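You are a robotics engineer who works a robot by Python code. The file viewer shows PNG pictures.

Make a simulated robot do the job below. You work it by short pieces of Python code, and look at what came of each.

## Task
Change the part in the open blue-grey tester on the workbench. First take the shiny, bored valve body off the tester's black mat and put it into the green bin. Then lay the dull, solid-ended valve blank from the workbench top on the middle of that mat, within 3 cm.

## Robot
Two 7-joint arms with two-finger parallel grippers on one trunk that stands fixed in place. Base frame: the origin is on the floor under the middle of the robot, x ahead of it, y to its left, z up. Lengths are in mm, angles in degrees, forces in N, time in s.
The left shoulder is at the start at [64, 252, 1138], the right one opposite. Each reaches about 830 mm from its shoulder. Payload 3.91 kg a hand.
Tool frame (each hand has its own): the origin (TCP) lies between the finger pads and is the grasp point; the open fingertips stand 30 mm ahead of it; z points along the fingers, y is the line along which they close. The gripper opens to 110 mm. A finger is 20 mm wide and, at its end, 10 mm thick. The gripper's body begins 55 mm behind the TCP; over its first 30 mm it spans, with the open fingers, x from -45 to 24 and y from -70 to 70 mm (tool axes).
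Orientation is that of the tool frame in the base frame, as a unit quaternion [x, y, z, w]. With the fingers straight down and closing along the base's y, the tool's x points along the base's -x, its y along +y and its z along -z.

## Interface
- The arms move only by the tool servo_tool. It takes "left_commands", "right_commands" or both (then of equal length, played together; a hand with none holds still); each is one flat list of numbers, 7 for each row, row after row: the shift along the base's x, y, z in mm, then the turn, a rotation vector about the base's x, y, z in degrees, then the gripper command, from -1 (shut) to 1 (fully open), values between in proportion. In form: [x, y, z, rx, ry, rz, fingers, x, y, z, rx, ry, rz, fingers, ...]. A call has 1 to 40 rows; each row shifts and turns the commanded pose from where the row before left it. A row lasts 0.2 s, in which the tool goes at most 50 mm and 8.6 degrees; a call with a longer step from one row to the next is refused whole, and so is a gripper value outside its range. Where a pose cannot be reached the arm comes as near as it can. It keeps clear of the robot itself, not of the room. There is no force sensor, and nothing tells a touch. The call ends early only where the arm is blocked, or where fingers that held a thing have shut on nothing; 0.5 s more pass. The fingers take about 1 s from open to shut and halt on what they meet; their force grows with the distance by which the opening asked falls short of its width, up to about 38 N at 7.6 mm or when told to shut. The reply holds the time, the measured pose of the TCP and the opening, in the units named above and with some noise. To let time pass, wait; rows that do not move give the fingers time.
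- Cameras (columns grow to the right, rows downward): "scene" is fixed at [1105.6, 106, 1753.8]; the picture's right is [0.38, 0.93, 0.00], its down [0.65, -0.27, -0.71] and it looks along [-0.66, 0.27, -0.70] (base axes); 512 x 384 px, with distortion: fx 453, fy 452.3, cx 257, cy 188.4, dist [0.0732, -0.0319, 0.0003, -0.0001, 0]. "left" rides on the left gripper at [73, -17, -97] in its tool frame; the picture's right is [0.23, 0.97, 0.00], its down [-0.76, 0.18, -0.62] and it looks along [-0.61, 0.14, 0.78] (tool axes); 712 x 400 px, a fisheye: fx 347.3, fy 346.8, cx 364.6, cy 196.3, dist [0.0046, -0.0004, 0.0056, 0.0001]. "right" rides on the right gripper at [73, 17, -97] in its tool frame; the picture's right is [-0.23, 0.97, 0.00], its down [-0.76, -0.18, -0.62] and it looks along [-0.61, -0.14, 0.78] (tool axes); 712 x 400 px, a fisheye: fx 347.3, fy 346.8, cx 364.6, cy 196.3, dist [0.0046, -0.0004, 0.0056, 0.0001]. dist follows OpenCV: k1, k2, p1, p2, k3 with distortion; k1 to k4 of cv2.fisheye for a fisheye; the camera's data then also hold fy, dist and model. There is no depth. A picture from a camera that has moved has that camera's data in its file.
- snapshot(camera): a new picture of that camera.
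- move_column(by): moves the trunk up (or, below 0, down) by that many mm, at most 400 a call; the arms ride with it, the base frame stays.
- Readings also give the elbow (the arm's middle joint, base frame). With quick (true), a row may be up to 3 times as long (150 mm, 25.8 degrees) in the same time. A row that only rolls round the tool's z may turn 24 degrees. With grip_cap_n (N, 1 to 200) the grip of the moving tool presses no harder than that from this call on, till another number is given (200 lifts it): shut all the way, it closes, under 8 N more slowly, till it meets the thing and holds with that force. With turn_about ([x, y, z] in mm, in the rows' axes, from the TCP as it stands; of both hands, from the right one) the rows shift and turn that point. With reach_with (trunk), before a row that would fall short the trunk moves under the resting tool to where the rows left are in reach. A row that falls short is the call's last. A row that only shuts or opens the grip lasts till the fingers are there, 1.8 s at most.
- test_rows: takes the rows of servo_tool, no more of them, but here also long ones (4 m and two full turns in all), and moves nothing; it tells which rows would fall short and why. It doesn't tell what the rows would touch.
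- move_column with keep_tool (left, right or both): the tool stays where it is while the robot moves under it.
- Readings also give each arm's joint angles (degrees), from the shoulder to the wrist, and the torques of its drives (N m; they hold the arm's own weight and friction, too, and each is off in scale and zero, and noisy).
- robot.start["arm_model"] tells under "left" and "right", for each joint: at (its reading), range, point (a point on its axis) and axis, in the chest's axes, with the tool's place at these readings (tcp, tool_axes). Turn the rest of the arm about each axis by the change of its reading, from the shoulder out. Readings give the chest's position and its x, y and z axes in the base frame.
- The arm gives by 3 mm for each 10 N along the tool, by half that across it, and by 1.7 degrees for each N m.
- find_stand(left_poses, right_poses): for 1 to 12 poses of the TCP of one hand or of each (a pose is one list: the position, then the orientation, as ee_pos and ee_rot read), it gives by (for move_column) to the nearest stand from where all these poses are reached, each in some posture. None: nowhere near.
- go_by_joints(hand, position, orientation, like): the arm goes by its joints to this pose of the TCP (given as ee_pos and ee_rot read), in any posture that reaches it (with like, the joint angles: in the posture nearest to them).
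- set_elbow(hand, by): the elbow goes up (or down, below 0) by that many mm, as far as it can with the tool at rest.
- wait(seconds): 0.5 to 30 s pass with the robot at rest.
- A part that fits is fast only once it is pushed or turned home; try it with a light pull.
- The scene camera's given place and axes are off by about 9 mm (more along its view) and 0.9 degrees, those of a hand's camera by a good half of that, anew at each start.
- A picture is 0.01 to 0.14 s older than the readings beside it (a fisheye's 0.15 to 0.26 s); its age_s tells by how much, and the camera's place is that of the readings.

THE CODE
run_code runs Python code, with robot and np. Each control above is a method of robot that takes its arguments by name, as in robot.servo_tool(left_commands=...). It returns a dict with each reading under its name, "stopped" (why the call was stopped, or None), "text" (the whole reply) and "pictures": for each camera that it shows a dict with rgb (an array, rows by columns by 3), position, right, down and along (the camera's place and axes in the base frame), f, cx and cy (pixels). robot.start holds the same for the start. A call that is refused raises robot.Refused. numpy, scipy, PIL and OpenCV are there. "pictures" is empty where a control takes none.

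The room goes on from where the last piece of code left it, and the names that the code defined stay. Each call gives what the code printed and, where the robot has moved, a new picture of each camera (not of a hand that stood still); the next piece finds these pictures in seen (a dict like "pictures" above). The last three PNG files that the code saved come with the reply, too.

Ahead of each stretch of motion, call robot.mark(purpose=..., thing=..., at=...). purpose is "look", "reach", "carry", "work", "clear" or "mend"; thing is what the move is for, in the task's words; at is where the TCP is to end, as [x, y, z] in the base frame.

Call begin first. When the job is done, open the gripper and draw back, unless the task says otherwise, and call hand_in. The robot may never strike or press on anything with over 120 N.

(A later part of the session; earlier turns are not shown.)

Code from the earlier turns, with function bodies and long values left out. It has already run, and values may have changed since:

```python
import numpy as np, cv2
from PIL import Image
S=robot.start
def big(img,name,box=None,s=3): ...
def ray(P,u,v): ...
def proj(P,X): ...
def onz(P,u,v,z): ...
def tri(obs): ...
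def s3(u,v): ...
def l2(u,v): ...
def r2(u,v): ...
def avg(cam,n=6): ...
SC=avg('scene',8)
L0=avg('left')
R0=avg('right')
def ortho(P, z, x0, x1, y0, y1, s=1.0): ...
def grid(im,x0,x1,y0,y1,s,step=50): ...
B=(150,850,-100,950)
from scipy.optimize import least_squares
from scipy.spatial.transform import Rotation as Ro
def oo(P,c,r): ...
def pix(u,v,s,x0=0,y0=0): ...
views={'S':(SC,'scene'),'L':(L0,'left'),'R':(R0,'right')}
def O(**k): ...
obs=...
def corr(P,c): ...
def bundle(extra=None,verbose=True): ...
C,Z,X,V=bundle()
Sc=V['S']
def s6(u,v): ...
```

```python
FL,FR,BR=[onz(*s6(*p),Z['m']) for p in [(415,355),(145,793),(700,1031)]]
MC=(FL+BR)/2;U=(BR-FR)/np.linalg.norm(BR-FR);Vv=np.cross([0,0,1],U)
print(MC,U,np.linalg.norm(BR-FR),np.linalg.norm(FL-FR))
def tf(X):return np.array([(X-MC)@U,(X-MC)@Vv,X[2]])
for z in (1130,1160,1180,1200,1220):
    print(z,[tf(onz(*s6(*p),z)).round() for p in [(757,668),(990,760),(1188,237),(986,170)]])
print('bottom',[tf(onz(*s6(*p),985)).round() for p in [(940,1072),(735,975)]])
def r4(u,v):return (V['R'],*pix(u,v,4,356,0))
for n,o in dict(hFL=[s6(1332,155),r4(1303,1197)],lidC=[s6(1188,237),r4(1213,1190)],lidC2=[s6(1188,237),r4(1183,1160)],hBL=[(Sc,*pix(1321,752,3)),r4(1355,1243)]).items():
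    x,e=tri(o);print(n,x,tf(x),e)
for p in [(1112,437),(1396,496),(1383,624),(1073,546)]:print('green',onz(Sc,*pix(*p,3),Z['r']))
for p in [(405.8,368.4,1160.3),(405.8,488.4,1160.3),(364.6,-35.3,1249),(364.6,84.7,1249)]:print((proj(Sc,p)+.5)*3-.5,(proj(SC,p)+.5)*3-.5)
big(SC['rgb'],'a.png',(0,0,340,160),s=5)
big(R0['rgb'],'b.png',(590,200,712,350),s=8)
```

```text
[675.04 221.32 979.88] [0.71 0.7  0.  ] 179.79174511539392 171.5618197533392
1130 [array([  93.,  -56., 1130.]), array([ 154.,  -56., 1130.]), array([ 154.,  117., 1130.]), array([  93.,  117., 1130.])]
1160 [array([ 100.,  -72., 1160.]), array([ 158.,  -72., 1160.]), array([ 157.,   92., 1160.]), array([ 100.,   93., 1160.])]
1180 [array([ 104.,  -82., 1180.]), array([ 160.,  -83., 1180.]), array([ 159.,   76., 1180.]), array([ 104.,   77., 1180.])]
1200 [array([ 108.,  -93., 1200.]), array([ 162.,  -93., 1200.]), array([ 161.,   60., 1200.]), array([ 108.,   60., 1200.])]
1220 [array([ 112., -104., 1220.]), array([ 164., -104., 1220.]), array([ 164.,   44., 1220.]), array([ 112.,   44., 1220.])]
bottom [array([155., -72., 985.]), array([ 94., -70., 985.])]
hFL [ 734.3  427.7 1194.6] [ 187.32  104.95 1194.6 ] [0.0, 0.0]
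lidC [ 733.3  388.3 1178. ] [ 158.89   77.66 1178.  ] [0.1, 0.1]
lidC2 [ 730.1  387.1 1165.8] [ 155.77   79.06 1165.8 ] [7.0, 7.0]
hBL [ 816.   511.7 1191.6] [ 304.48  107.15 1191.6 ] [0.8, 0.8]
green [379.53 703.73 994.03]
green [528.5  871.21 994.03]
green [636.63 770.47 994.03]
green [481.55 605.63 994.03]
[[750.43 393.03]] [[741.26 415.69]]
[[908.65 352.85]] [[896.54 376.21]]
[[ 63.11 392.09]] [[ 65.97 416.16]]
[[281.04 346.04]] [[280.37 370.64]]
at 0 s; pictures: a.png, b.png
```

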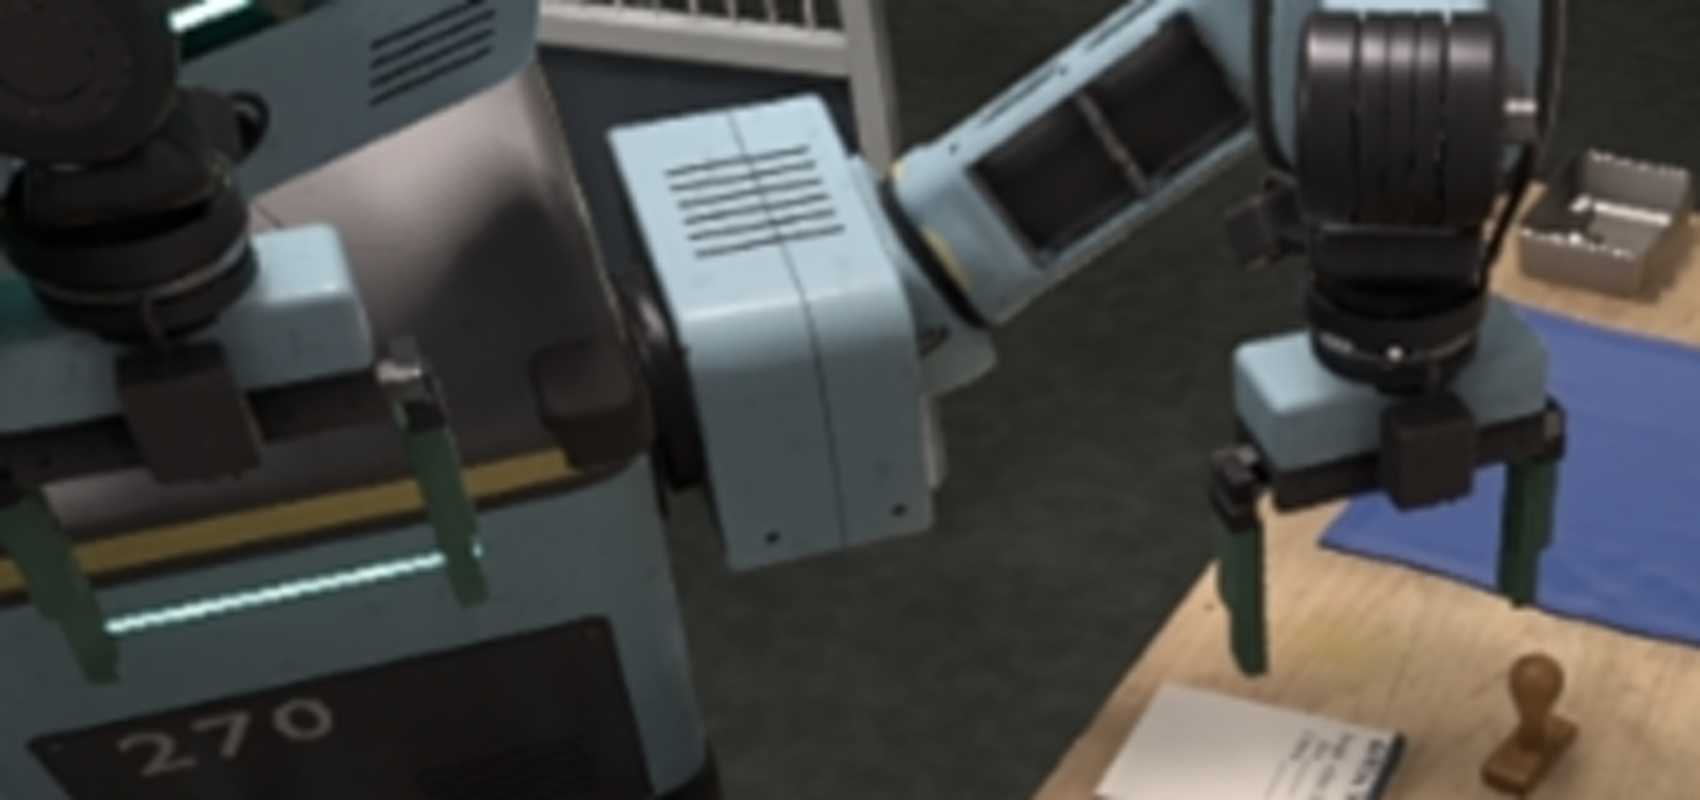

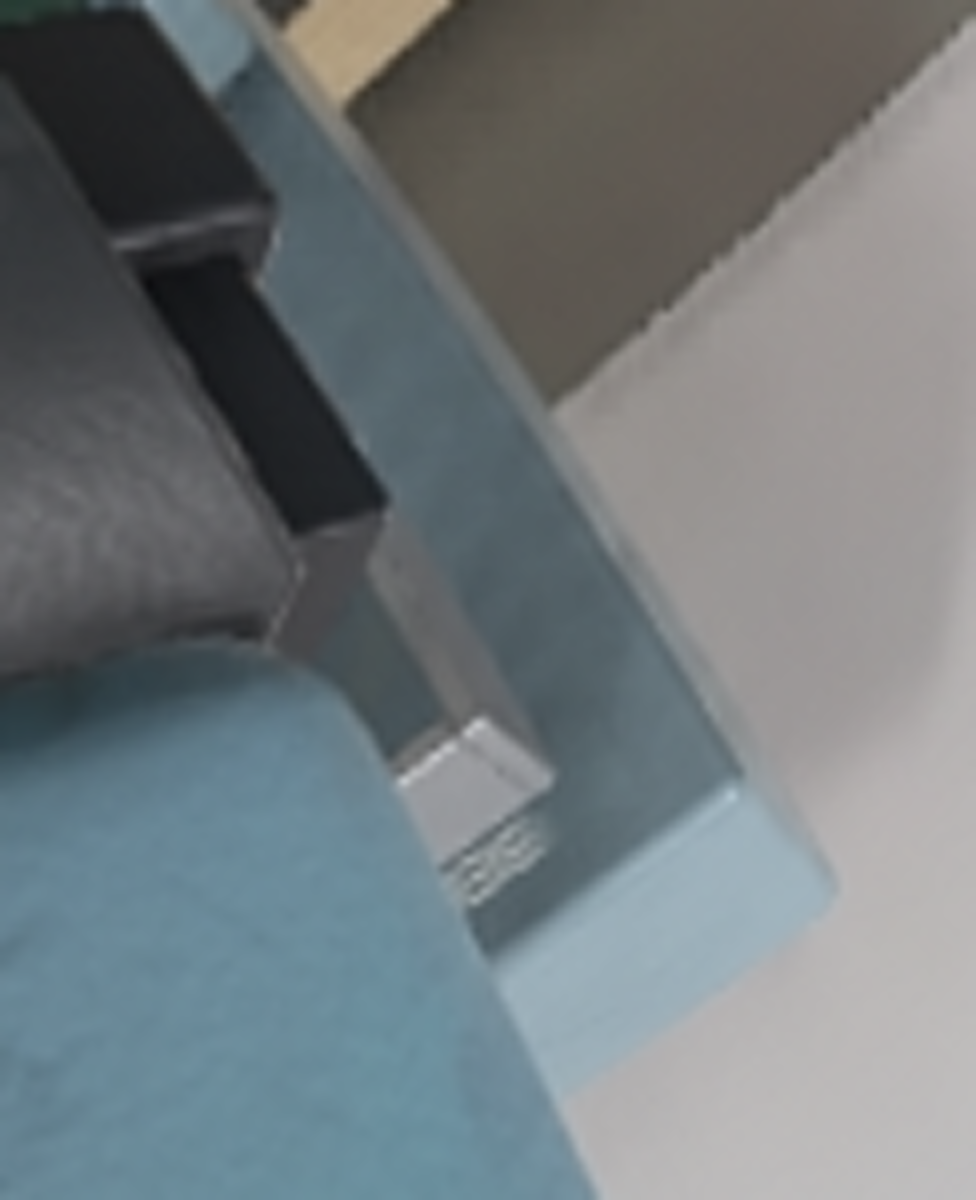

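```python
from scipy.spatial.transform import Slerp
from scipy.interpolate import PchipInterpolator
DOWN=Ro.from_quat([0,1,0,0])
def ori(yaw,tilt,roll=0): return Ro.from_euler('z',yaw,degrees=True)*Ro.from_euler('x',roll,degrees=True)*Ro.from_euler('y',-tilt,degrees=True)*DOWN
def g(w): return float(np.clip(2*w/110-1,-1,1))
last=S
def cur(): return np.array(last['left_ee_pos'],float),Ro.from_quat(last['left_ee_rot'])
def plan(wps,g0,start=None,vmax=40,wmax=7,blend=30,ramp=3):
    """wps: (pos,rot,grip); rounded corners, eased ends"""
    p0,r0=start or cur()
    Ps=np.array([p0]+[w[0] for w in wps],float);Rs=Ro.concatenate([r0]+[w[1] for w in wps]);Gs=[g0]+[w[2] for w in wps]
    d=np.array([max(np.linalg.norm(Ps[i+1]-Ps[i])/vmax,np.degrees((Rs[i+1]*Rs[i].inv()).magnitude())/wmax,1e-3) for i in range(len(wps))])
    T=np.r_[0,np.cumsum(d)];n=int(np.ceil(T[-1]+ramp-1))
    while True:
        w=np.minimum(1,np.minimum(np.arange(1,n+1),np.arange(n,0,-1))/ramp)
        if w.sum()>=T[-1]:break
        n+=1
    s=np.r_[0,np.cumsum(w)/w.sum()*T[-1]];s[-1]=T[-1]
    sl=Slerp(T,Rs)
    def pos(t):
        h=min(blend/vmax,t,T[-1]-t);ts=np.linspace(t-h,t+h,11)
        return np.array([np.interp(ts,T,Ps[:,k]).mean() for k in range(3)])
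    pp=[pos(t) for t in s];rr=sl(np.clip(s,0,T[-1]));rows=[]
    for i in range(n):
        rows+=list(pp[i+1]-pp[i])+list(np.degrees((rr[i+1]*rr[i].inv()).as_rotvec()))+[float(np.interp(s[i+1],T,Gs))]
    return [float(x) for x in rows]
def go(rows,**k):
    global last
    last=robot.servo_tool(left_commands=rows,**k);print(last['text']);return last
R1=ori(0,30);zt=R1.apply([0,0,1])
G1=np.array([716,250,990])-22*zt;PRE=G1-110*zt
print(G1,PRE)
print(robot.test_rows(left_commands=plan([(PRE,R1,g(66)),(G1,R1,g(66))],1))['text'])
RB=ori(48,22)
print(robot.test_rows(left_commands=plan([(PRE,R1,0),(G1,R1,0),(G1-70*zt,R1,0),([520,450,1080],ori(25,26),0),([500,730,1070],RB,0),([500,730,935],RB,0)],1,vmax=60,wmax=12))['text'])
for z in (1250,1350,1450,1550):print(z,tf(onz(Sc,*pix(1368,182,3),z)),tf(onz(Sc,*pix(1420,0,3),z)),tf(onz(Sc,*pix(1457,537,3),z)),tf(onz(Sc,*pix(1490,520,3),z)))
```

```text
[ 705.    250.   1009.05] [ 650.    250.   1104.32]
every row is in reach
every row is in reach
1250 [ 255.79  565.05 1250.  ] [ 258.36  878.32 1250.  ] [ 338.77  220.92 1250.  ] [ 352.9   240.54 1250.  ]
1350 [ 248.69  372.53 1350.  ] [ 250.74  621.82 1350.  ] [ 314.73   98.69 1350.  ] [ 325.97  114.31 1350.  ]
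1450 [ 241.6   180.01 1450.  ] [ 243.13  365.31 1450.  ] [ 290.68  -23.53 1450.  ] [ 299.04  -11.93 1450.  ]
1550 [ 234.51  -12.51 1550.  ] [ 235.51  108.8  1550.  ] [ 266.64 -145.76 1550.  ] [ 272.11 -138.16 1550.  ]
at 0 s; pictures: scene
```

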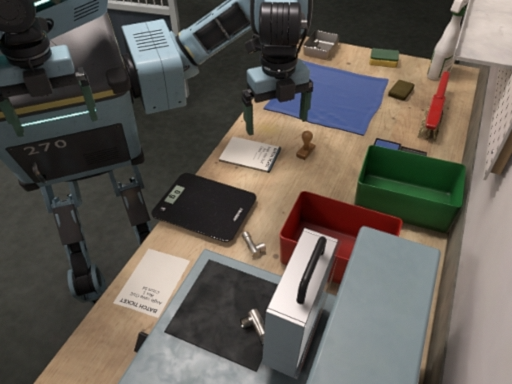

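```python
robot.mark(purpose="reach",thing="shiny, bored valve body",at=[float(x) for x in G1])
go(plan([(PRE,R1,g(66))],1))
L1=avg('left');S1=avg('scene')
big(L1['rgb'],'a.png',s=2);big(S1['rgb'],'b.png',s=3)
```

```text
t: 3.0
left_ee_pos: [647.5, 251.7, 1105.0]
left_ee_rot: [0.0, 0.966, -0.002, 0.259]
left_gripper_width: 64.8
left_joint angles: [-29.0, 142.7, 60.0, 86.6, 95.7, -62.8, 47.0]
left_joint torques: [17.9, 4.01, 6.72, -3.35, -0.29, 0.42, 0.04]
left_elbow: [303.3, 433.1, 1283.9]
right_ee_pos: [364.6, 24.8, 1279.0]
right_ee_rot: [0.0, 1.0, 0.0, 0.0]
right_gripper_width: 110.0
right_joint angles: [148.5, 4.0, -68.3, 81.2, -59.0, 115.1, -89.5]
right_joint torques: [14.15, 2.49, 6.27, -2.68, 0.0, 0.0, 0.07]
right_elbow: [342.1, -249.7, 1323.8]
left joints allow a turn about the tool's z of: [220.0, -120.0]
trunk travel left (down, up): [-401.0, 113.0]
chest position: [45.1, -0.6, 1147.7]
chest axes: [[0.8936, 0.0, -0.4488], [0.0, 1.0, 0.0], [0.4488, 0.0, 0.8936]]
at 3 s; pictures: scene, left, a.png, b.png
```

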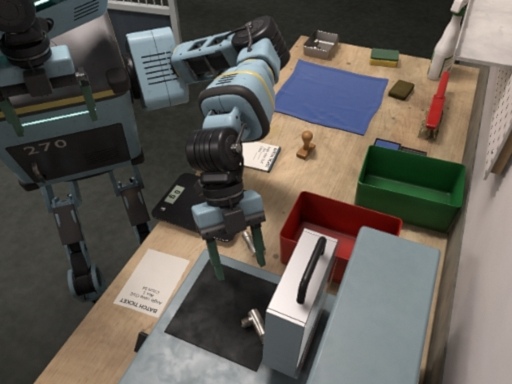

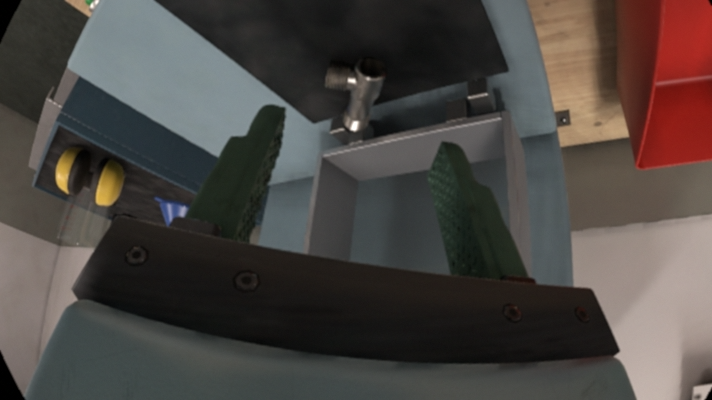

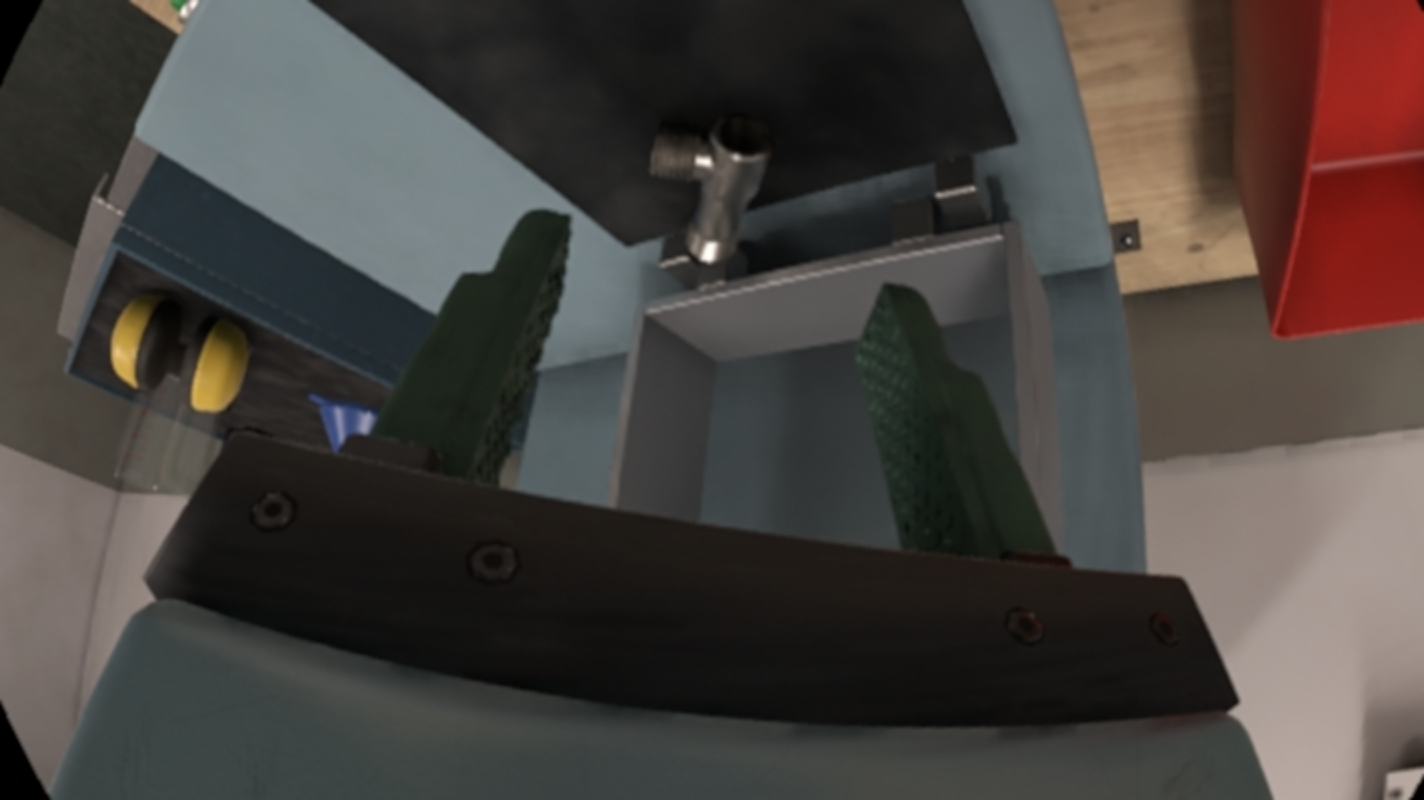

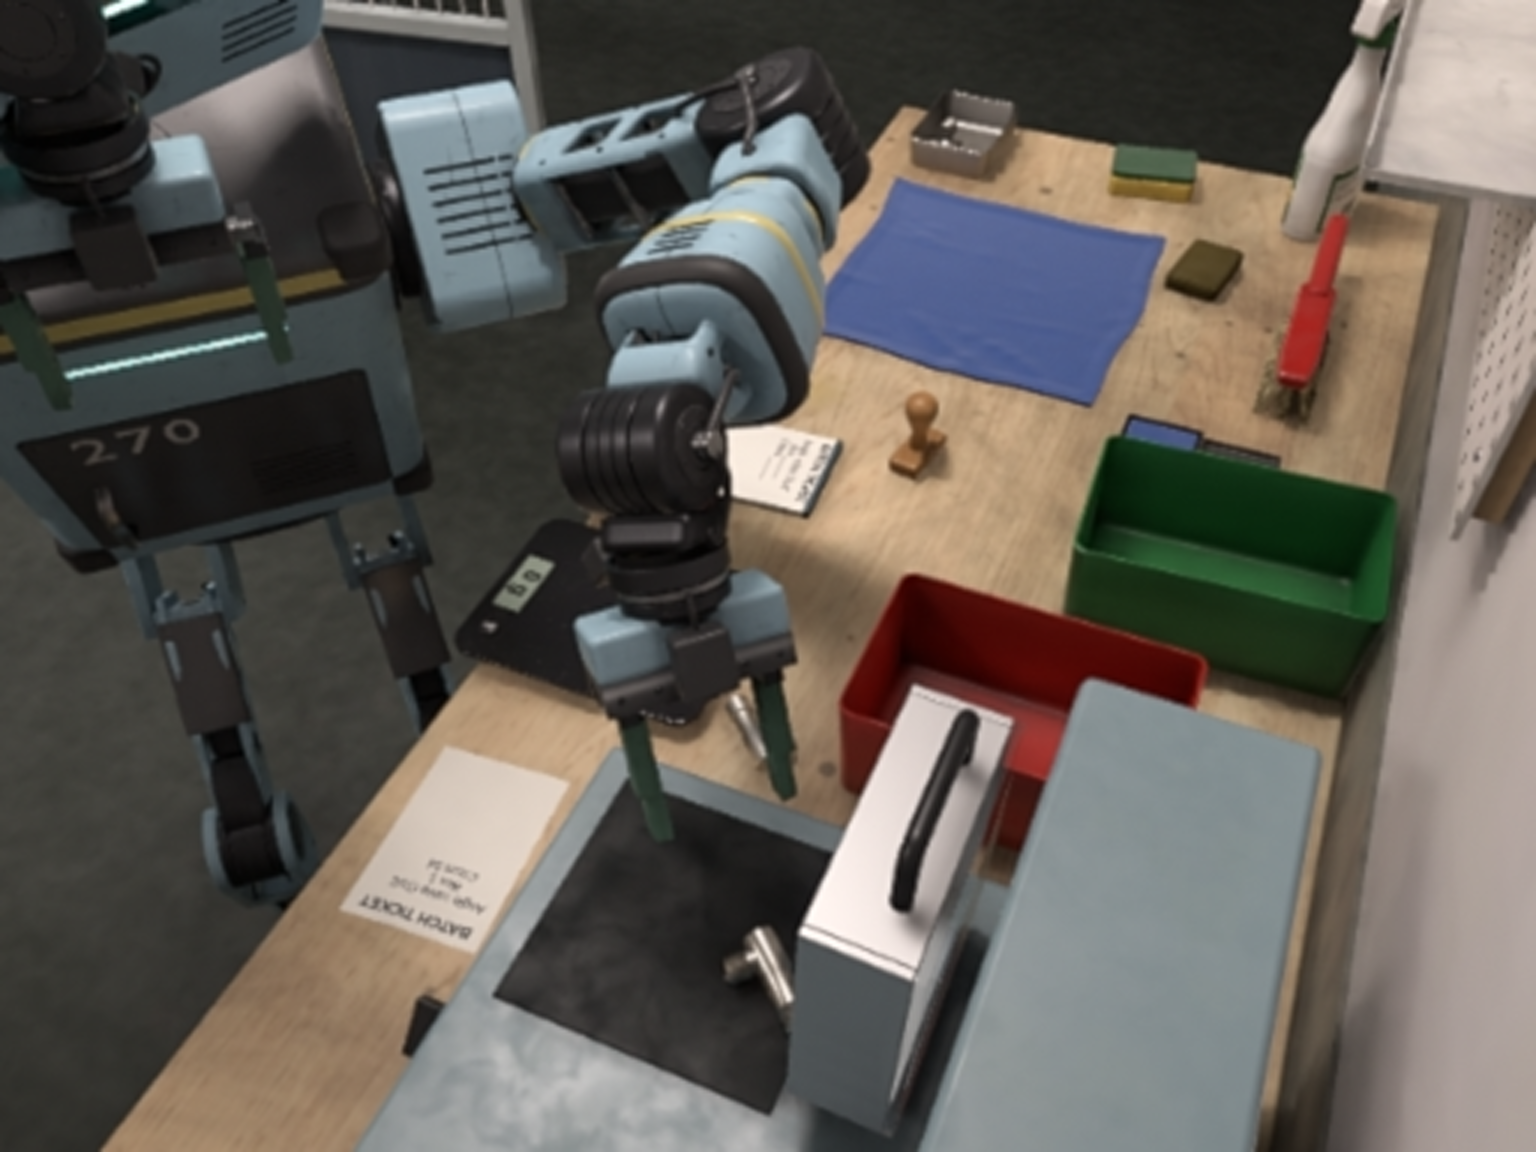

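```python
print(L1['position'],last['pictures'].get('left',{}).get('position'))
def gam(im,gm=0.6):return (255*(im/255.)**gm).astype(np.uint8)
big(gam(L1['rgb']),'a.png',(290,30,530,170),s=6)
big(gam(S1['rgb']),'b.png',(200,240,300,380),s=8)
views['L1']=(L1,'left')
obs['matBR']=('m',{'S':pix(700,1031,6,140,200),'L1':pix(627,246,2)})
obs['screw']=(None,{'R':pix(1080,792,4,356,0),'L1':pix(1128,240,2)})
obs['k7']=('b',{'R':oo(R0,562,110),'L1':pix(1196,247,2)})
obs['redBR']=('r',{'R':oo(R0,430,45),'L1':pix(1278,335,2)})
C,Z,X,V=bundle();Sc=V['S']
B2=(660,820,180,370)
Image.fromarray(np.hstack([grid(gam(ortho(V[k],Z['m']+11,*B2,s=4)),*B2,4,20) for k in('S','L1')])).save('c.png')
```

```text
[ 534.9  235.3 1153.8] None
{'scene': array([ 1.09,  0.27, 26.12, -0.38, -0.69,  0.05]), 'left': array([-0.58,  0.46, -1.85, -0.14,  0.64,  0.02]), 'right': array([ -0.62,   0.21, -10.15,   0.03,  -0.13,  -0.12])} {'b': np.float64(904.2345245561769), 'm': np.float64(988.3873481009554), 'r': np.float64(1001.0572202866337)}
t1 [404.27 111.13 904.51] {'S': 0.5, 'L': 0.2, 'R': 0.3}
t2 [472.4  188.43 904.23] {'S': 0.1, 'L': 0.2, 'R': 0.2}
t3 [582.45  92.06 904.08] {'S': 0.9, 'L': 0.2, 'R': 0.8}
t4 [514.34  14.46 904.2 ] {'S': 0.5, 'L': 0.5, 'R': 0.2}
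k1 [533.42 372.22 904.07] {'S': 0.3, 'L': 0.3, 'R': 0.2}
k2 [418.7  441.46 904.15] {'S': 0.3, 'L': 0.2, 'R': 0.1}
k3 [445.61 497.15 904.24] {'L': 0.0, 'R': 0.0}
k4 [466.32 579.74 904.22] {'L': 0.1, 'R': 0.1}
k5 [597.43  60.25 904.35] {'L': 0.3, 'R': 0.2}
k6 [197.8  903.06 904.3 ] {'S': 0.5, 'L': 0.2}
cloth [235.63 774.7  907.55] {'S': 0.2, 'L': 0.1}
logo1 [412.71 315.52 922.56] {'S': 0.1, 'L': 0.1, 'R': 0.2}
matFR [664.72  99.11 988.5 ] {'S': 0.1, 'R': 0.2}
matFL [547.08 217.33 988.76] {'S': 0.6, 'L': 0.3}
tFL [515.43 216.85 986.82] {'S': 0.9, 'L': 1.4, 'R': 1.8}
redFL [ 455.96  469.06 1001.24] {'S': 0.3, 'L': 0.2, 'R': 0.4}
redFR [ 554.97  371.53 1000.99] {'S': 0.2, 'L': 0.3, 'R': 0.6}
redBL [ 610.55  624.47 1000.96] {'S': 0.2, 'L': 0.2}
greenFL [ 373.98  696.95 1001.04] {'S': 0.1, 'L': 0.0}
matBR [792.29 224.59 989.02] {'S': 0.6, 'L1': 0.6}
screw [777.18 497.79 914.8 ] {'R': 0.2, 'L1': 0.1}
k7 [770.85 555.16 904.24] {'R': 0.2, 'L1': 0.1}
redBR [ 709.78  527.09 1001.06] {'R': 0.3, 'L1': 0.1}
at 3 s; pictures: a.png, b.png, c.png
```

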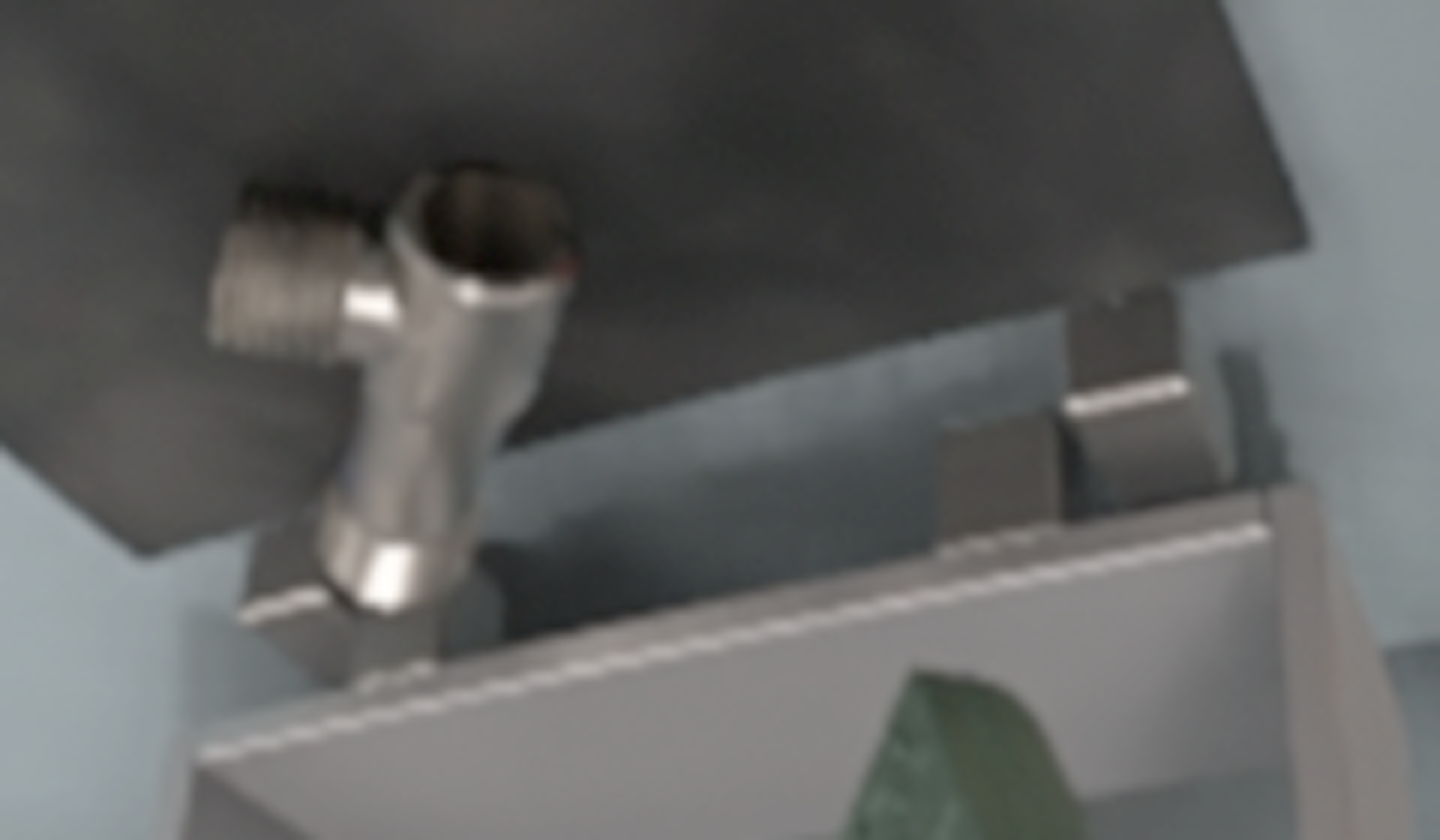

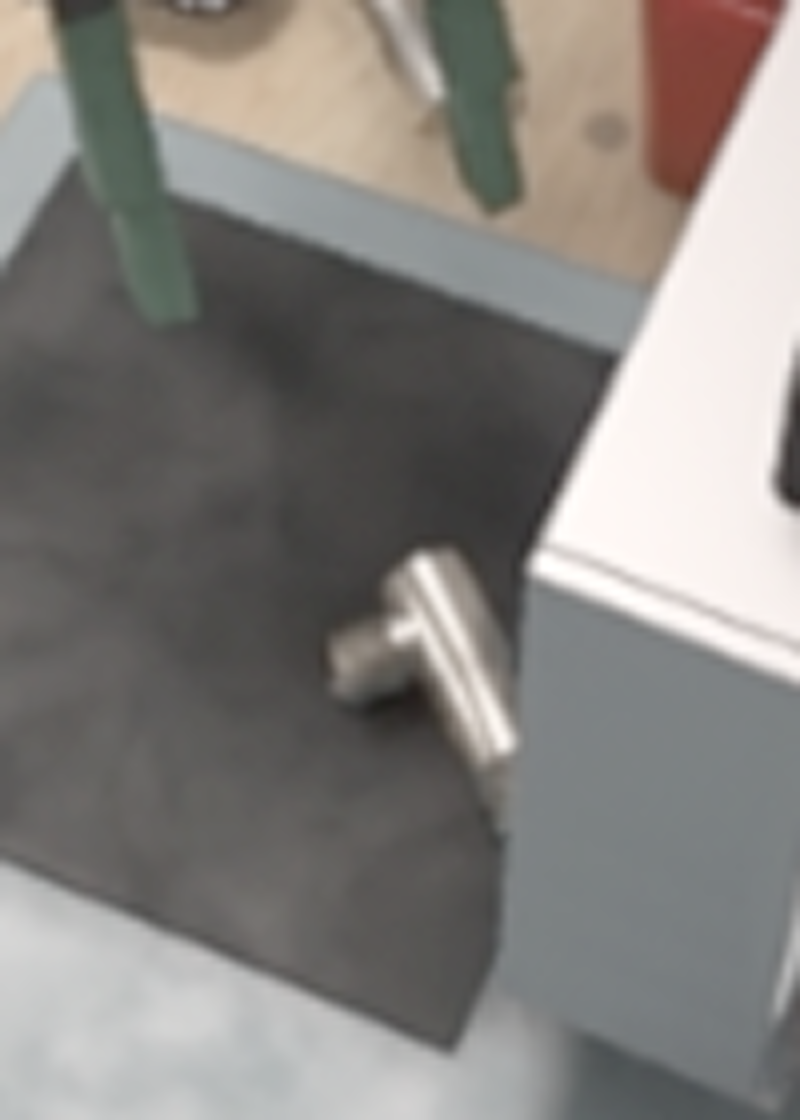

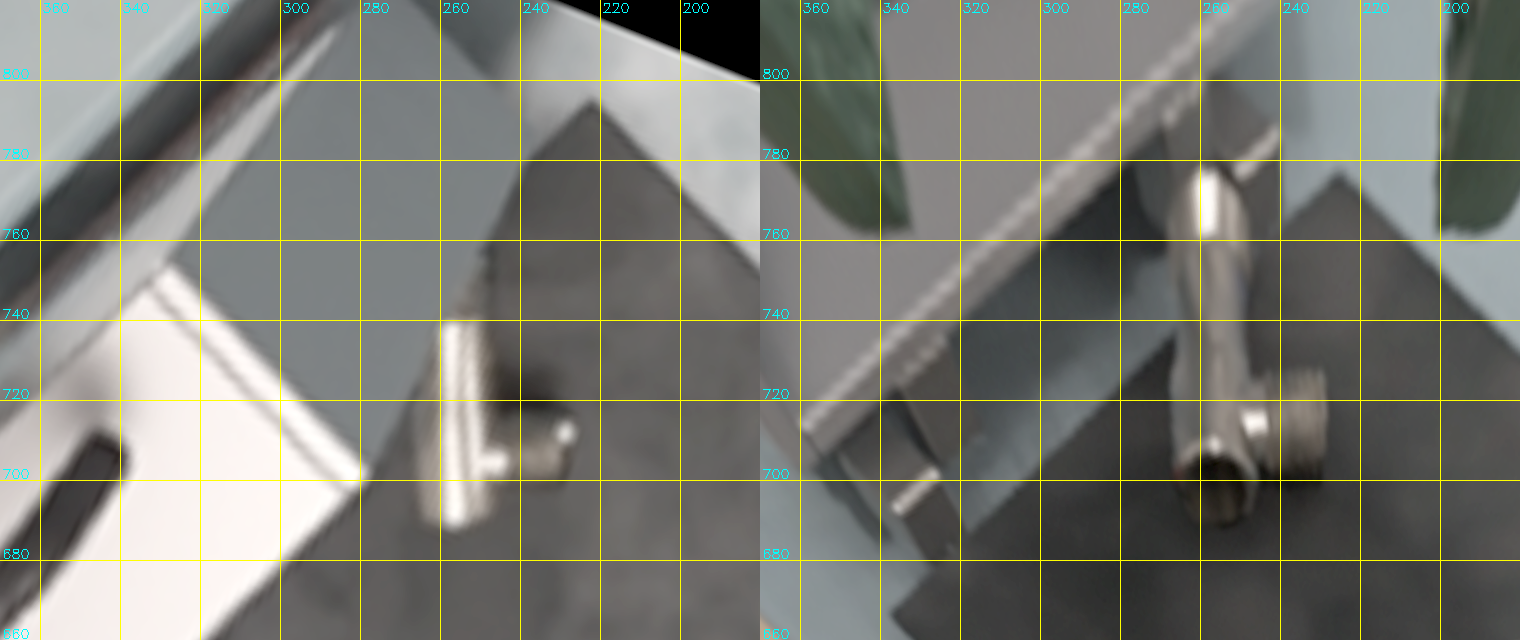

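```python
def tool(r,h='left'):return np.array(r[h+'_ee_pos']),Ro.from_quat(r[h+'_ee_rot']),r[h+'_gripper_width']
T0=tool(S);T0r=tool(S,'right');T1=tool(last)
sn=robot.snapshot(camera='left');print(sn.keys(),sn['text'])
def tips(T):
    p,R,w=T;return np.array([p+R.apply([x,s*(w/2+t),30]) for s in(-1,1) for x,t in((10,0),(10,10),(-10,10),(-10,0))])
def crop_pts(P,Xs,s=10,h=22):
    uv=proj(P,Xs);c=uv.mean(0).round().astype(int);x0,y0=c-h
    im=np.ascontiguousarray(cv2.resize(gam(P['rgb'])[y0:y0+2*h,max(x0,0):max(x0,0)+2*h],None,fx=s,fy=s,interpolation=cv2.INTER_CUBIC))
    q=((uv-[max(x0,0),y0]+.5)*s-.5).round().astype(np.int32);cv2.polylines(im,[q],True,(255,0,0),1);cv2.putText(im,str((max(int(x0),0),int(y0))),(2,14),0,.5,(255,255,0),1)
    return im
S1c=corr(S1,C['scene'])
Image.fromarray(np.vstack([np.hstack([crop_pts(P,tips(T)[4*i:4*i+4],16,12) for P,T in((Sc,T0),(Sc,T0r),(S1c,T1))]) for i in(0,1)])).save('a.png')
Image.fromarray(np.vstack([np.hstack([crop_pts(P,tips(T)[4*i:4*i+4],6,40) for P,T in((V['L'],T0),(V['R'],T0r),(V['L1'],T1))]) for i in(0,1)])).save('b.png')
for P,T in((L0,T0),(L1,T1),(R0,T0r)):print(T[1].inv().apply(P['position']-T[0]),T[1].inv().apply([P['right'],P['along']]).ravel())
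```

```text
dict_keys(['stopped', 'text', 'taken', 'pictures']) taken
[ 74.5  -18.1  -97.79] [ 0.23  0.97  0.   -0.61  0.14  0.78]
[ 73.1  -16.71 -98.52] [ 0.23  0.97 -0.   -0.61  0.14  0.78]
[ 72.4  16.2 -95.8] [-0.23  0.97  0.   -0.61 -0.14  0.78]
at 3 s; pictures: a.png, b.png
```

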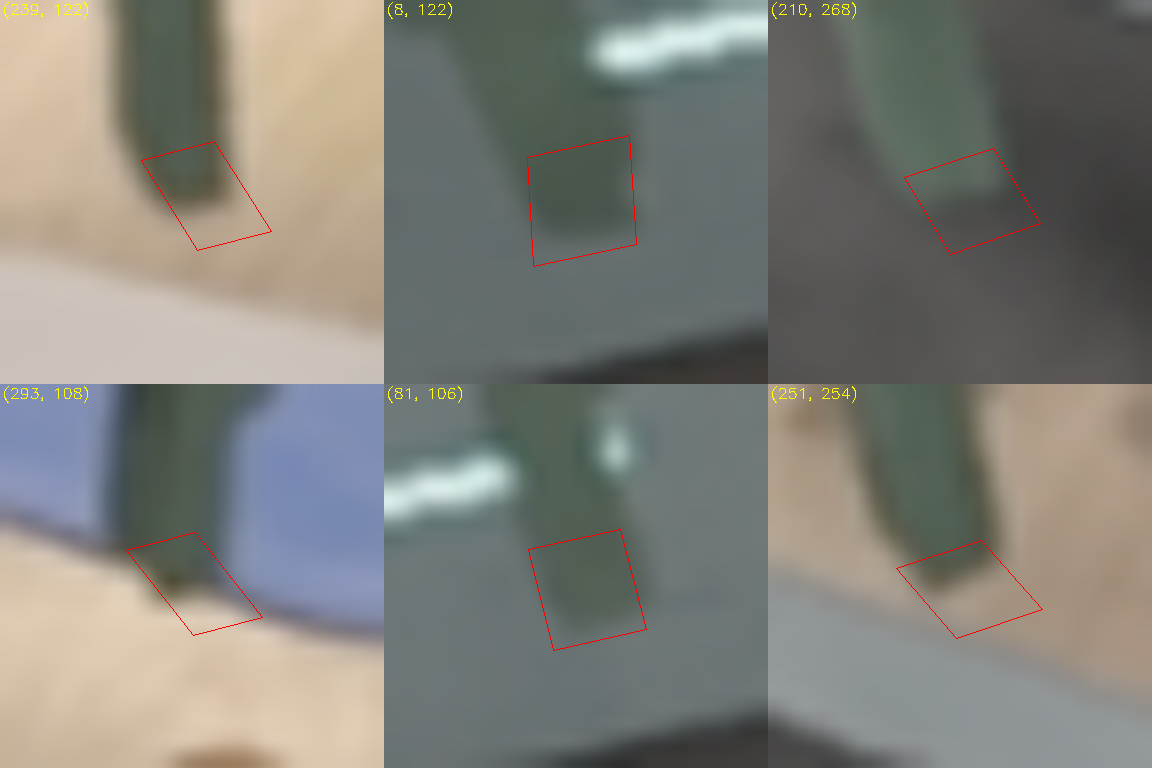

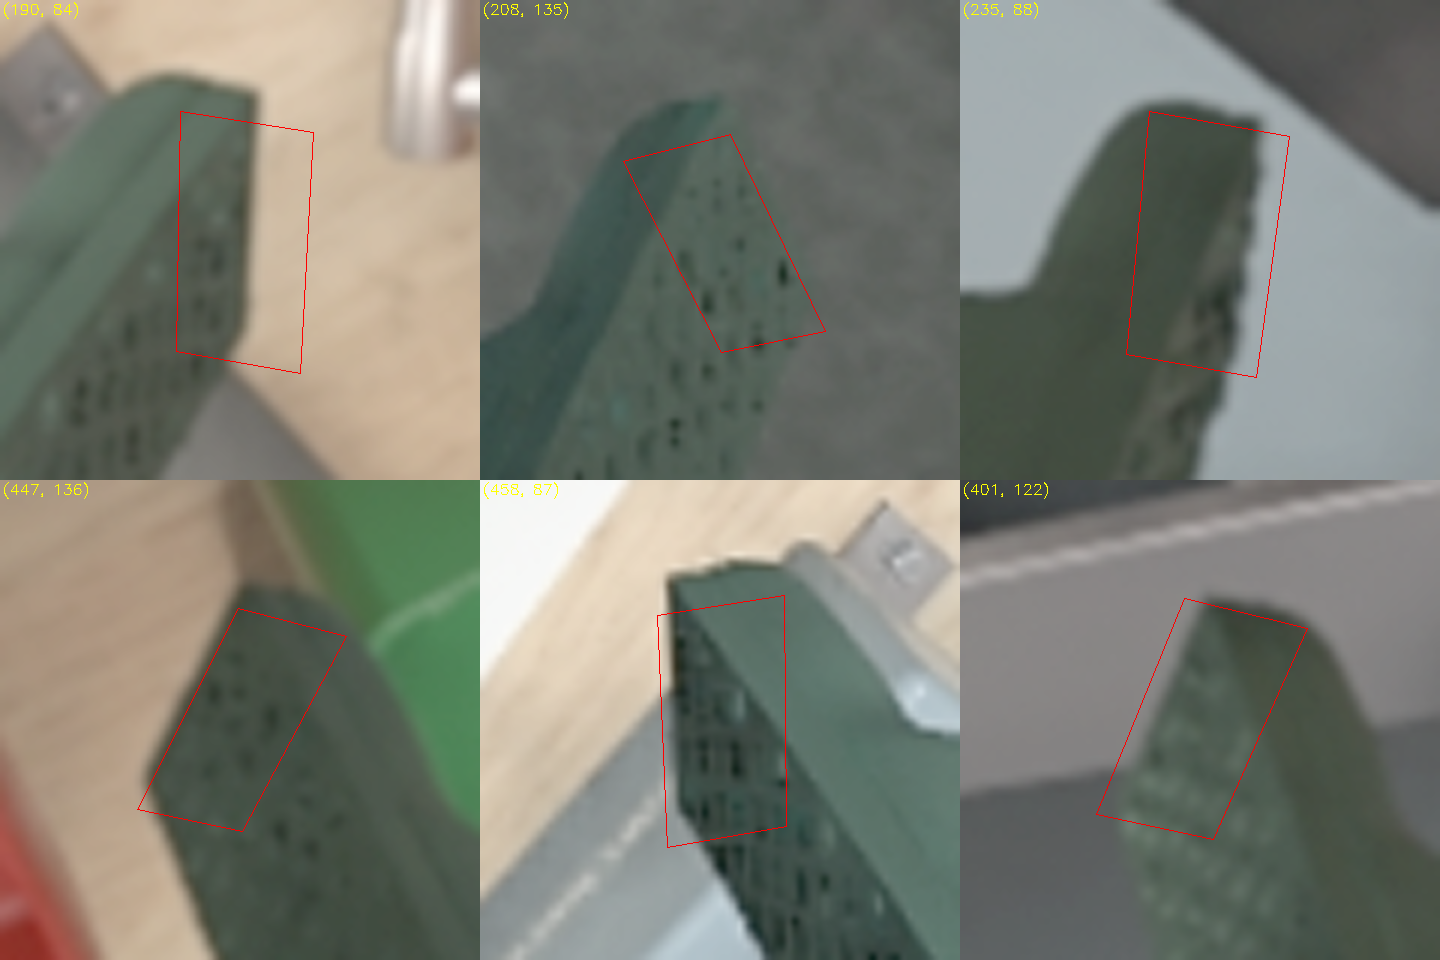

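```python
def toolcam(P,h):
    Q=dict(P);s=1 if h=='left' else -1
    Q['position']=np.array([73,-17*s,-97.]);Q['right']=np.array([.227*s,.974,0]);Q['down']=np.array([-.761,.1775*s,-.6238]);Q['along']=np.array([-.6075,.1414*s,.7816]);return Q
fin=[('left',-1,110,10,pix(259,92,6,190,84)),('left',-1,110,-10,pix(245,333,6,190,84)),('left',1,110,10,pix(243,100,6,447,136)),('left',1,110,-10,pix(143,298,6,447,136)),
('right',-1,110,10,pix(242,96,6,208,135)),('right',1,110,10,pix(186,98,6,458,87)),('right',1,110,-10,pix(200,328,6,458,87)),
('left',-1,64.8,10,pix(302,119,6,235,88)),('left',1,64.8,10,pix(245,112,6,401,122)),('left',1,64.8,-10,pix(158,320,6,401,122))]
sfin=[(T0,-1,pix(197,210,16,239,122)),(T0,1,pix(185,221,16,293,108)),(T0r,-1,pix(208,238,16,8,122)),(T0r,1,pix(224,242,16,81,106)),(T1,-1,pix(197,198,16,210,268)),(T1,1,pix(197,194,16,251,254))]
def corr2(P,c,v=None):
    Q=corr(P,c[:6])
    if v is not None:Q=corr(Q,v)
    Q['f']=P['f']*(1+c[6]/100);Q['fy']=P['fy']*(1+c[6]/100);Q['cx']=P['cx']+c[7];Q['cy']=P['cy']+c[8];return Q
obs.pop('tFL',None)
def bundle2(show=True):
    names=list(obs);cams=['scene','left','right'];pl=sorted({o[0] for o in obs.values() if o[0]});hv=[v for v in views if views[v][1]!='scene']
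    X0=np.array([tri([(views[v][0],*uv) for v,uv in obs[n][1].items()])[0] for n in names])
    z0=[np.mean([X0[i,2] for i,n in enumerate(names) if obs[n][0]==p]) for p in pl]
    a=27;b=a+6*len(hv);c_=b+4;d=c_+len(pl)
    def un(x):
        C={c:x[9*i:9*i+9] for i,c in enumerate(cams)};W=dict(zip(hv,x[a:b].reshape(-1,6)))
        return C,W,x[b:c_],dict(zip(pl,x[c_:d])),x[d:].reshape(-1,3),{v:corr2(P,C[c],W.get(v)) for v,(P,c) in views.items()}
    def res(x):
        C,W,F,Z,X,V=un(x);r=[]
        r+=list(C['scene']/[5,5,10,.55,.55,.55,.6,2,2])+list(C['left']/[3,3,4,.3,.3,.3,.6,2,2])+list(C['right']/[3,3,4,.3,.3,.3,.6,2,2])+list(F/[1,1,1.5,1])
        for w in W.values():r+=list(w/[.8,.8,.8,.12,.12,.12])
        for i,n in enumerate(names):
            for v,uv in obs[n][1].items(): r+=list((proj(V[v],X[i])[0]-uv)/0.5)
            if obs[n][0]: r.append((X[i,2]-Z[obs[n][0]])/0.5)
        for h,s,w,xx,uv in fin:
            Q=corr2(toolcam(L0,h),C[h]);r+=list((proj(Q,[xx*(1+F[3]/10)+F[0],s*(w/2+F[1]),30+F[2]])[0]-uv)/1.0)
        for (p,R,w),s,uv in sfin:
            r+=list((proj(V['S'],p+R.apply([-10-F[3]+F[0],s*(w/2+4+F[1]),29.5+F[2]]))[0]-uv)/0.8)
        return np.array(r)
    s=least_squares(res,np.r_[np.zeros(c_),z0,X0.ravel()],loss='soft_l1',f_scale=2)
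    C,W,F,Z,X,V=un(s.x);sd=np.sqrt(np.diag(np.linalg.inv(s.jac.T@s.jac)))
    print('cost',s.cost,len(s.fun)-len(s.x));print(C,W,F,Z,sd[c_:d],sep='\n')
    if show:
        for i,n in enumerate(names):print(n,X[i],{v:round(float(np.linalg.norm(proj(V[v],X[i])[0]-uv)),1) for v,uv in obs[n][1].items()})
    return C,Z,dict(zip(names,X)),V
C,Z,X,V=bundle2();Sc=V['S']
def l6(u,v):return (V['L1'],*pix(u,v,6,290,30))
print('bore centre',onz(*l6(487,230),Z['m']+10.5),'far end top',onz(*l6(388,612),Z['m']+20),'branch end',onz(*l6(225,268),Z['m']+17))
print('bore top',tri([l6(478,300),(Sc,*pix(425,551,8,200,240))]))
print('mat BL',onz(*l6(1310,243),Z['m']))
Image.fromarray(np.hstack([grid(gam(ortho(V[k],Z['m']+10.5,*B2,s=4)),*B2,4,20) for k in('S','L1')])).save('c.png')
```

```text
cost 17.470793136940735 88
{'scene': array([ 3.33, -0.9 , 13.6 , -0.52, -0.6 ,  0.02,  0.44,  0.08, -1.33]), 'left': array([ 0.65,  0.48,  0.44, -0.11,  0.27, -0.02,  0.2 , -1.41, -1.17]), 'right': array([-1.19,  1.92, -7.72, -0.07, -0.1 , -0.19, -0.21,  0.27, -0.11])}
{'L': array([ 0.64,  0.42, -0.2 , -0.06,  0.13,  0.  ]), 'R': array([ 0.17, -0.03, -0.09, -0.  , -0.  ,  0.02]), 'L1': array([-0.31, -0.26,  0.2 ,  0.03, -0.07,  0.01])}
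[ 0.17  1.01  0.94 -0.28]
{'b': np.float64(899.4275736516067), 'm': np.float64(986.6604915580596), 'r': np.float64(997.3935052530317)}
[1.97 1.72 1.77]
t1 [408.25 110.93 899.56] {'S': 0.6, 'L': 0.1, 'R': 0.3}
t2 [476.96 188.98 899.4 ] {'S': 0.2, 'L': 0.2, 'R': 0.2}
t3 [588.18  91.71 899.39] {'S': 0.6, 'L': 0.1, 'R': 0.5}
t4 [519.44  13.32 899.46] {'S': 0.3, 'L': 0.3, 'R': 0.3}
k1 [538.43 374.49 899.31] {'S': 0.2, 'L': 0.3, 'R': 0.2}
k2 [422.54 444.35 899.31] {'S': 0.4, 'L': 0.1, 'R': 0.0}
k3 [449.66 500.54 899.44] {'L': 0.1, 'R': 0.1}
k4 [470.58 583.91 899.44] {'L': 0.0, 'R': 0.1}
k5 [603.76  59.36 899.49] {'L': 0.2, 'R': 0.1}
k6 [201.14 909.17 899.48] {'S': 0.3, 'L': 0.1}
cloth [238.57 780.68 902.11] {'S': 0.0, 'L': 0.0}
logo1 [416.53 317.26 917.61] {'S': 0.2, 'L': 0.1, 'R': 0.2}
matFR [670.39  98.63 986.6 ] {'S': 0.1, 'R': 0.1}
matFL [551.26 218.83 986.61] {'S': 0.2, 'L': 0.1}
redFL [459.74 472.08 997.53] {'S': 0.3, 'L': 0.3, 'R': 0.4}
redFR [559.8  373.73 997.38] {'S': 0.2, 'L': 0.2, 'R': 0.4}
redBL [615.92 629.1  997.33] {'S': 0.2, 'L': 0.2}
greenFL [377.34 701.77 997.29] {'S': 0.3, 'L': 0.1}
matBR [798.45 224.97 986.78] {'S': 0.1, 'L1': 0.1}
screw [785.51 502.47 909.95] {'R': 0.2, 'L1': 0.1}
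k7 [779.08 560.44 899.43] {'R': 0.1, 'L1': 0.1}
redBR [716.78 532.25 997.43] {'R': 0.3, 'L1': 0.2}
bore centre [702.59 256.86 997.16] far end top [ 768.33  259.32 1006.66] branch end [ 710.39  230.19 1003.66]
bore top (array([ 700.8,  256.9, 1009. ]), [0.1, 0.1])
mat BL [679.05 345.59 986.66]
at 3 s; pictures: c.png
```

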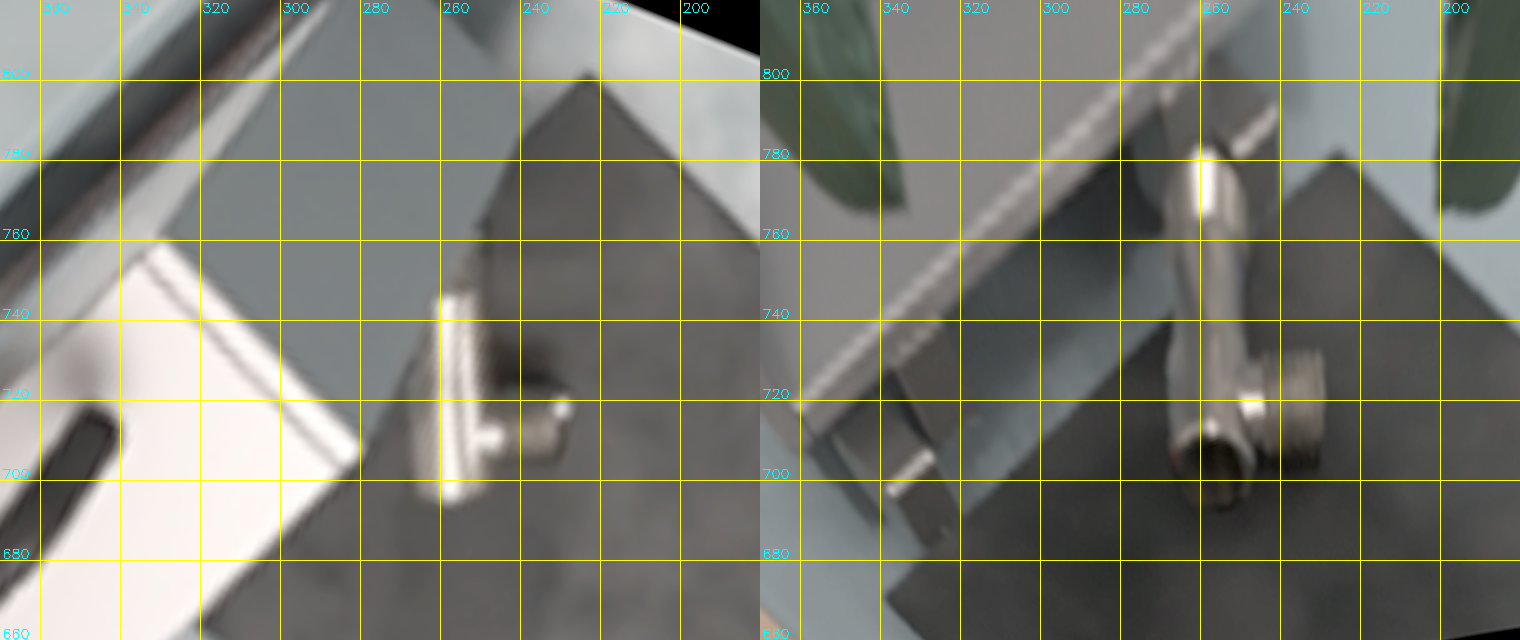

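```python
MC=(X['matFL']+X['matBR'])/2;print(MC)
R1=ori(1,20);zt=R1.apply([0,0,1])
G1=np.array([721,248.5,993.0])-31*zt
robot.mark(purpose="reach",thing="shiny, bored valve body",at=[float(x) for x in G1])
go(plan([(G1,R1,g(58))],g(66),start=(np.array([647.9,251.6,1104.4]),ori(0,30)),vmax=22))
print(G1)
L2=avg('left');S2=avg('scene');T2=tool(last)
big(gam(L2['rgb']),'a.png',s=2);big(gam(S2['rgb']),'b.png',(160,180,360,384),s=5)
```

```text
[674.86 221.9  986.69]
t: 4.4
left_ee_pos: [676.9, 248.5, 1069.0]
left_ee_rot: [-0.003, 0.976, -0.002, 0.218]
left_gripper_width: 59.3
left_joint angles: [-39.4, 146.5, 67.2, 75.4, 95.3, -66.9, 41.4]
left_joint torques: [19.79, 1.72, 6.8, -2.93, -0.21, 0.41, -0.04]
left_elbow: [337.1, 414.3, 1248.8]
left hand out of reach, approached as far as the arm can: row 5 (row 5: joint 2 at its end (1 is at the shoulder); short by 14.0 mm and 1.0 degrees)
right_ee_pos: [363.4, 24.0, 1277.5]
right_ee_rot: [0.0, 1.0, 0.0, 0.001]
right_gripper_width: 110.0
right_joint angles: [148.4, 4.0, -68.3, 81.3, -59.0, 115.1, -89.5]
right_joint torques: [14.35, 3.33, 5.77, -3.14, -0.05, -0.04, 0.08]
right_elbow: [342.1, -249.7, 1323.8]
left joints allow a turn about the tool's z of: [210.0, -130.0]
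trunk travel left (down, up): [-401.0, 113.0]
chest position: [43.0, 0.0, 1147.5]
chest axes: [[0.8943, 0.0001, -0.4476], [0.0, 1.0, 0.0002], [0.4476, -0.0002, 0.8943]]
stopped in row 5 (right hand): the arm was blocked (arm near the robot's body); the commanded pose is now the measured one
[ 710.4   248.31 1022.13]
at 4 s; pictures: scene, left, a.png, b.png
```

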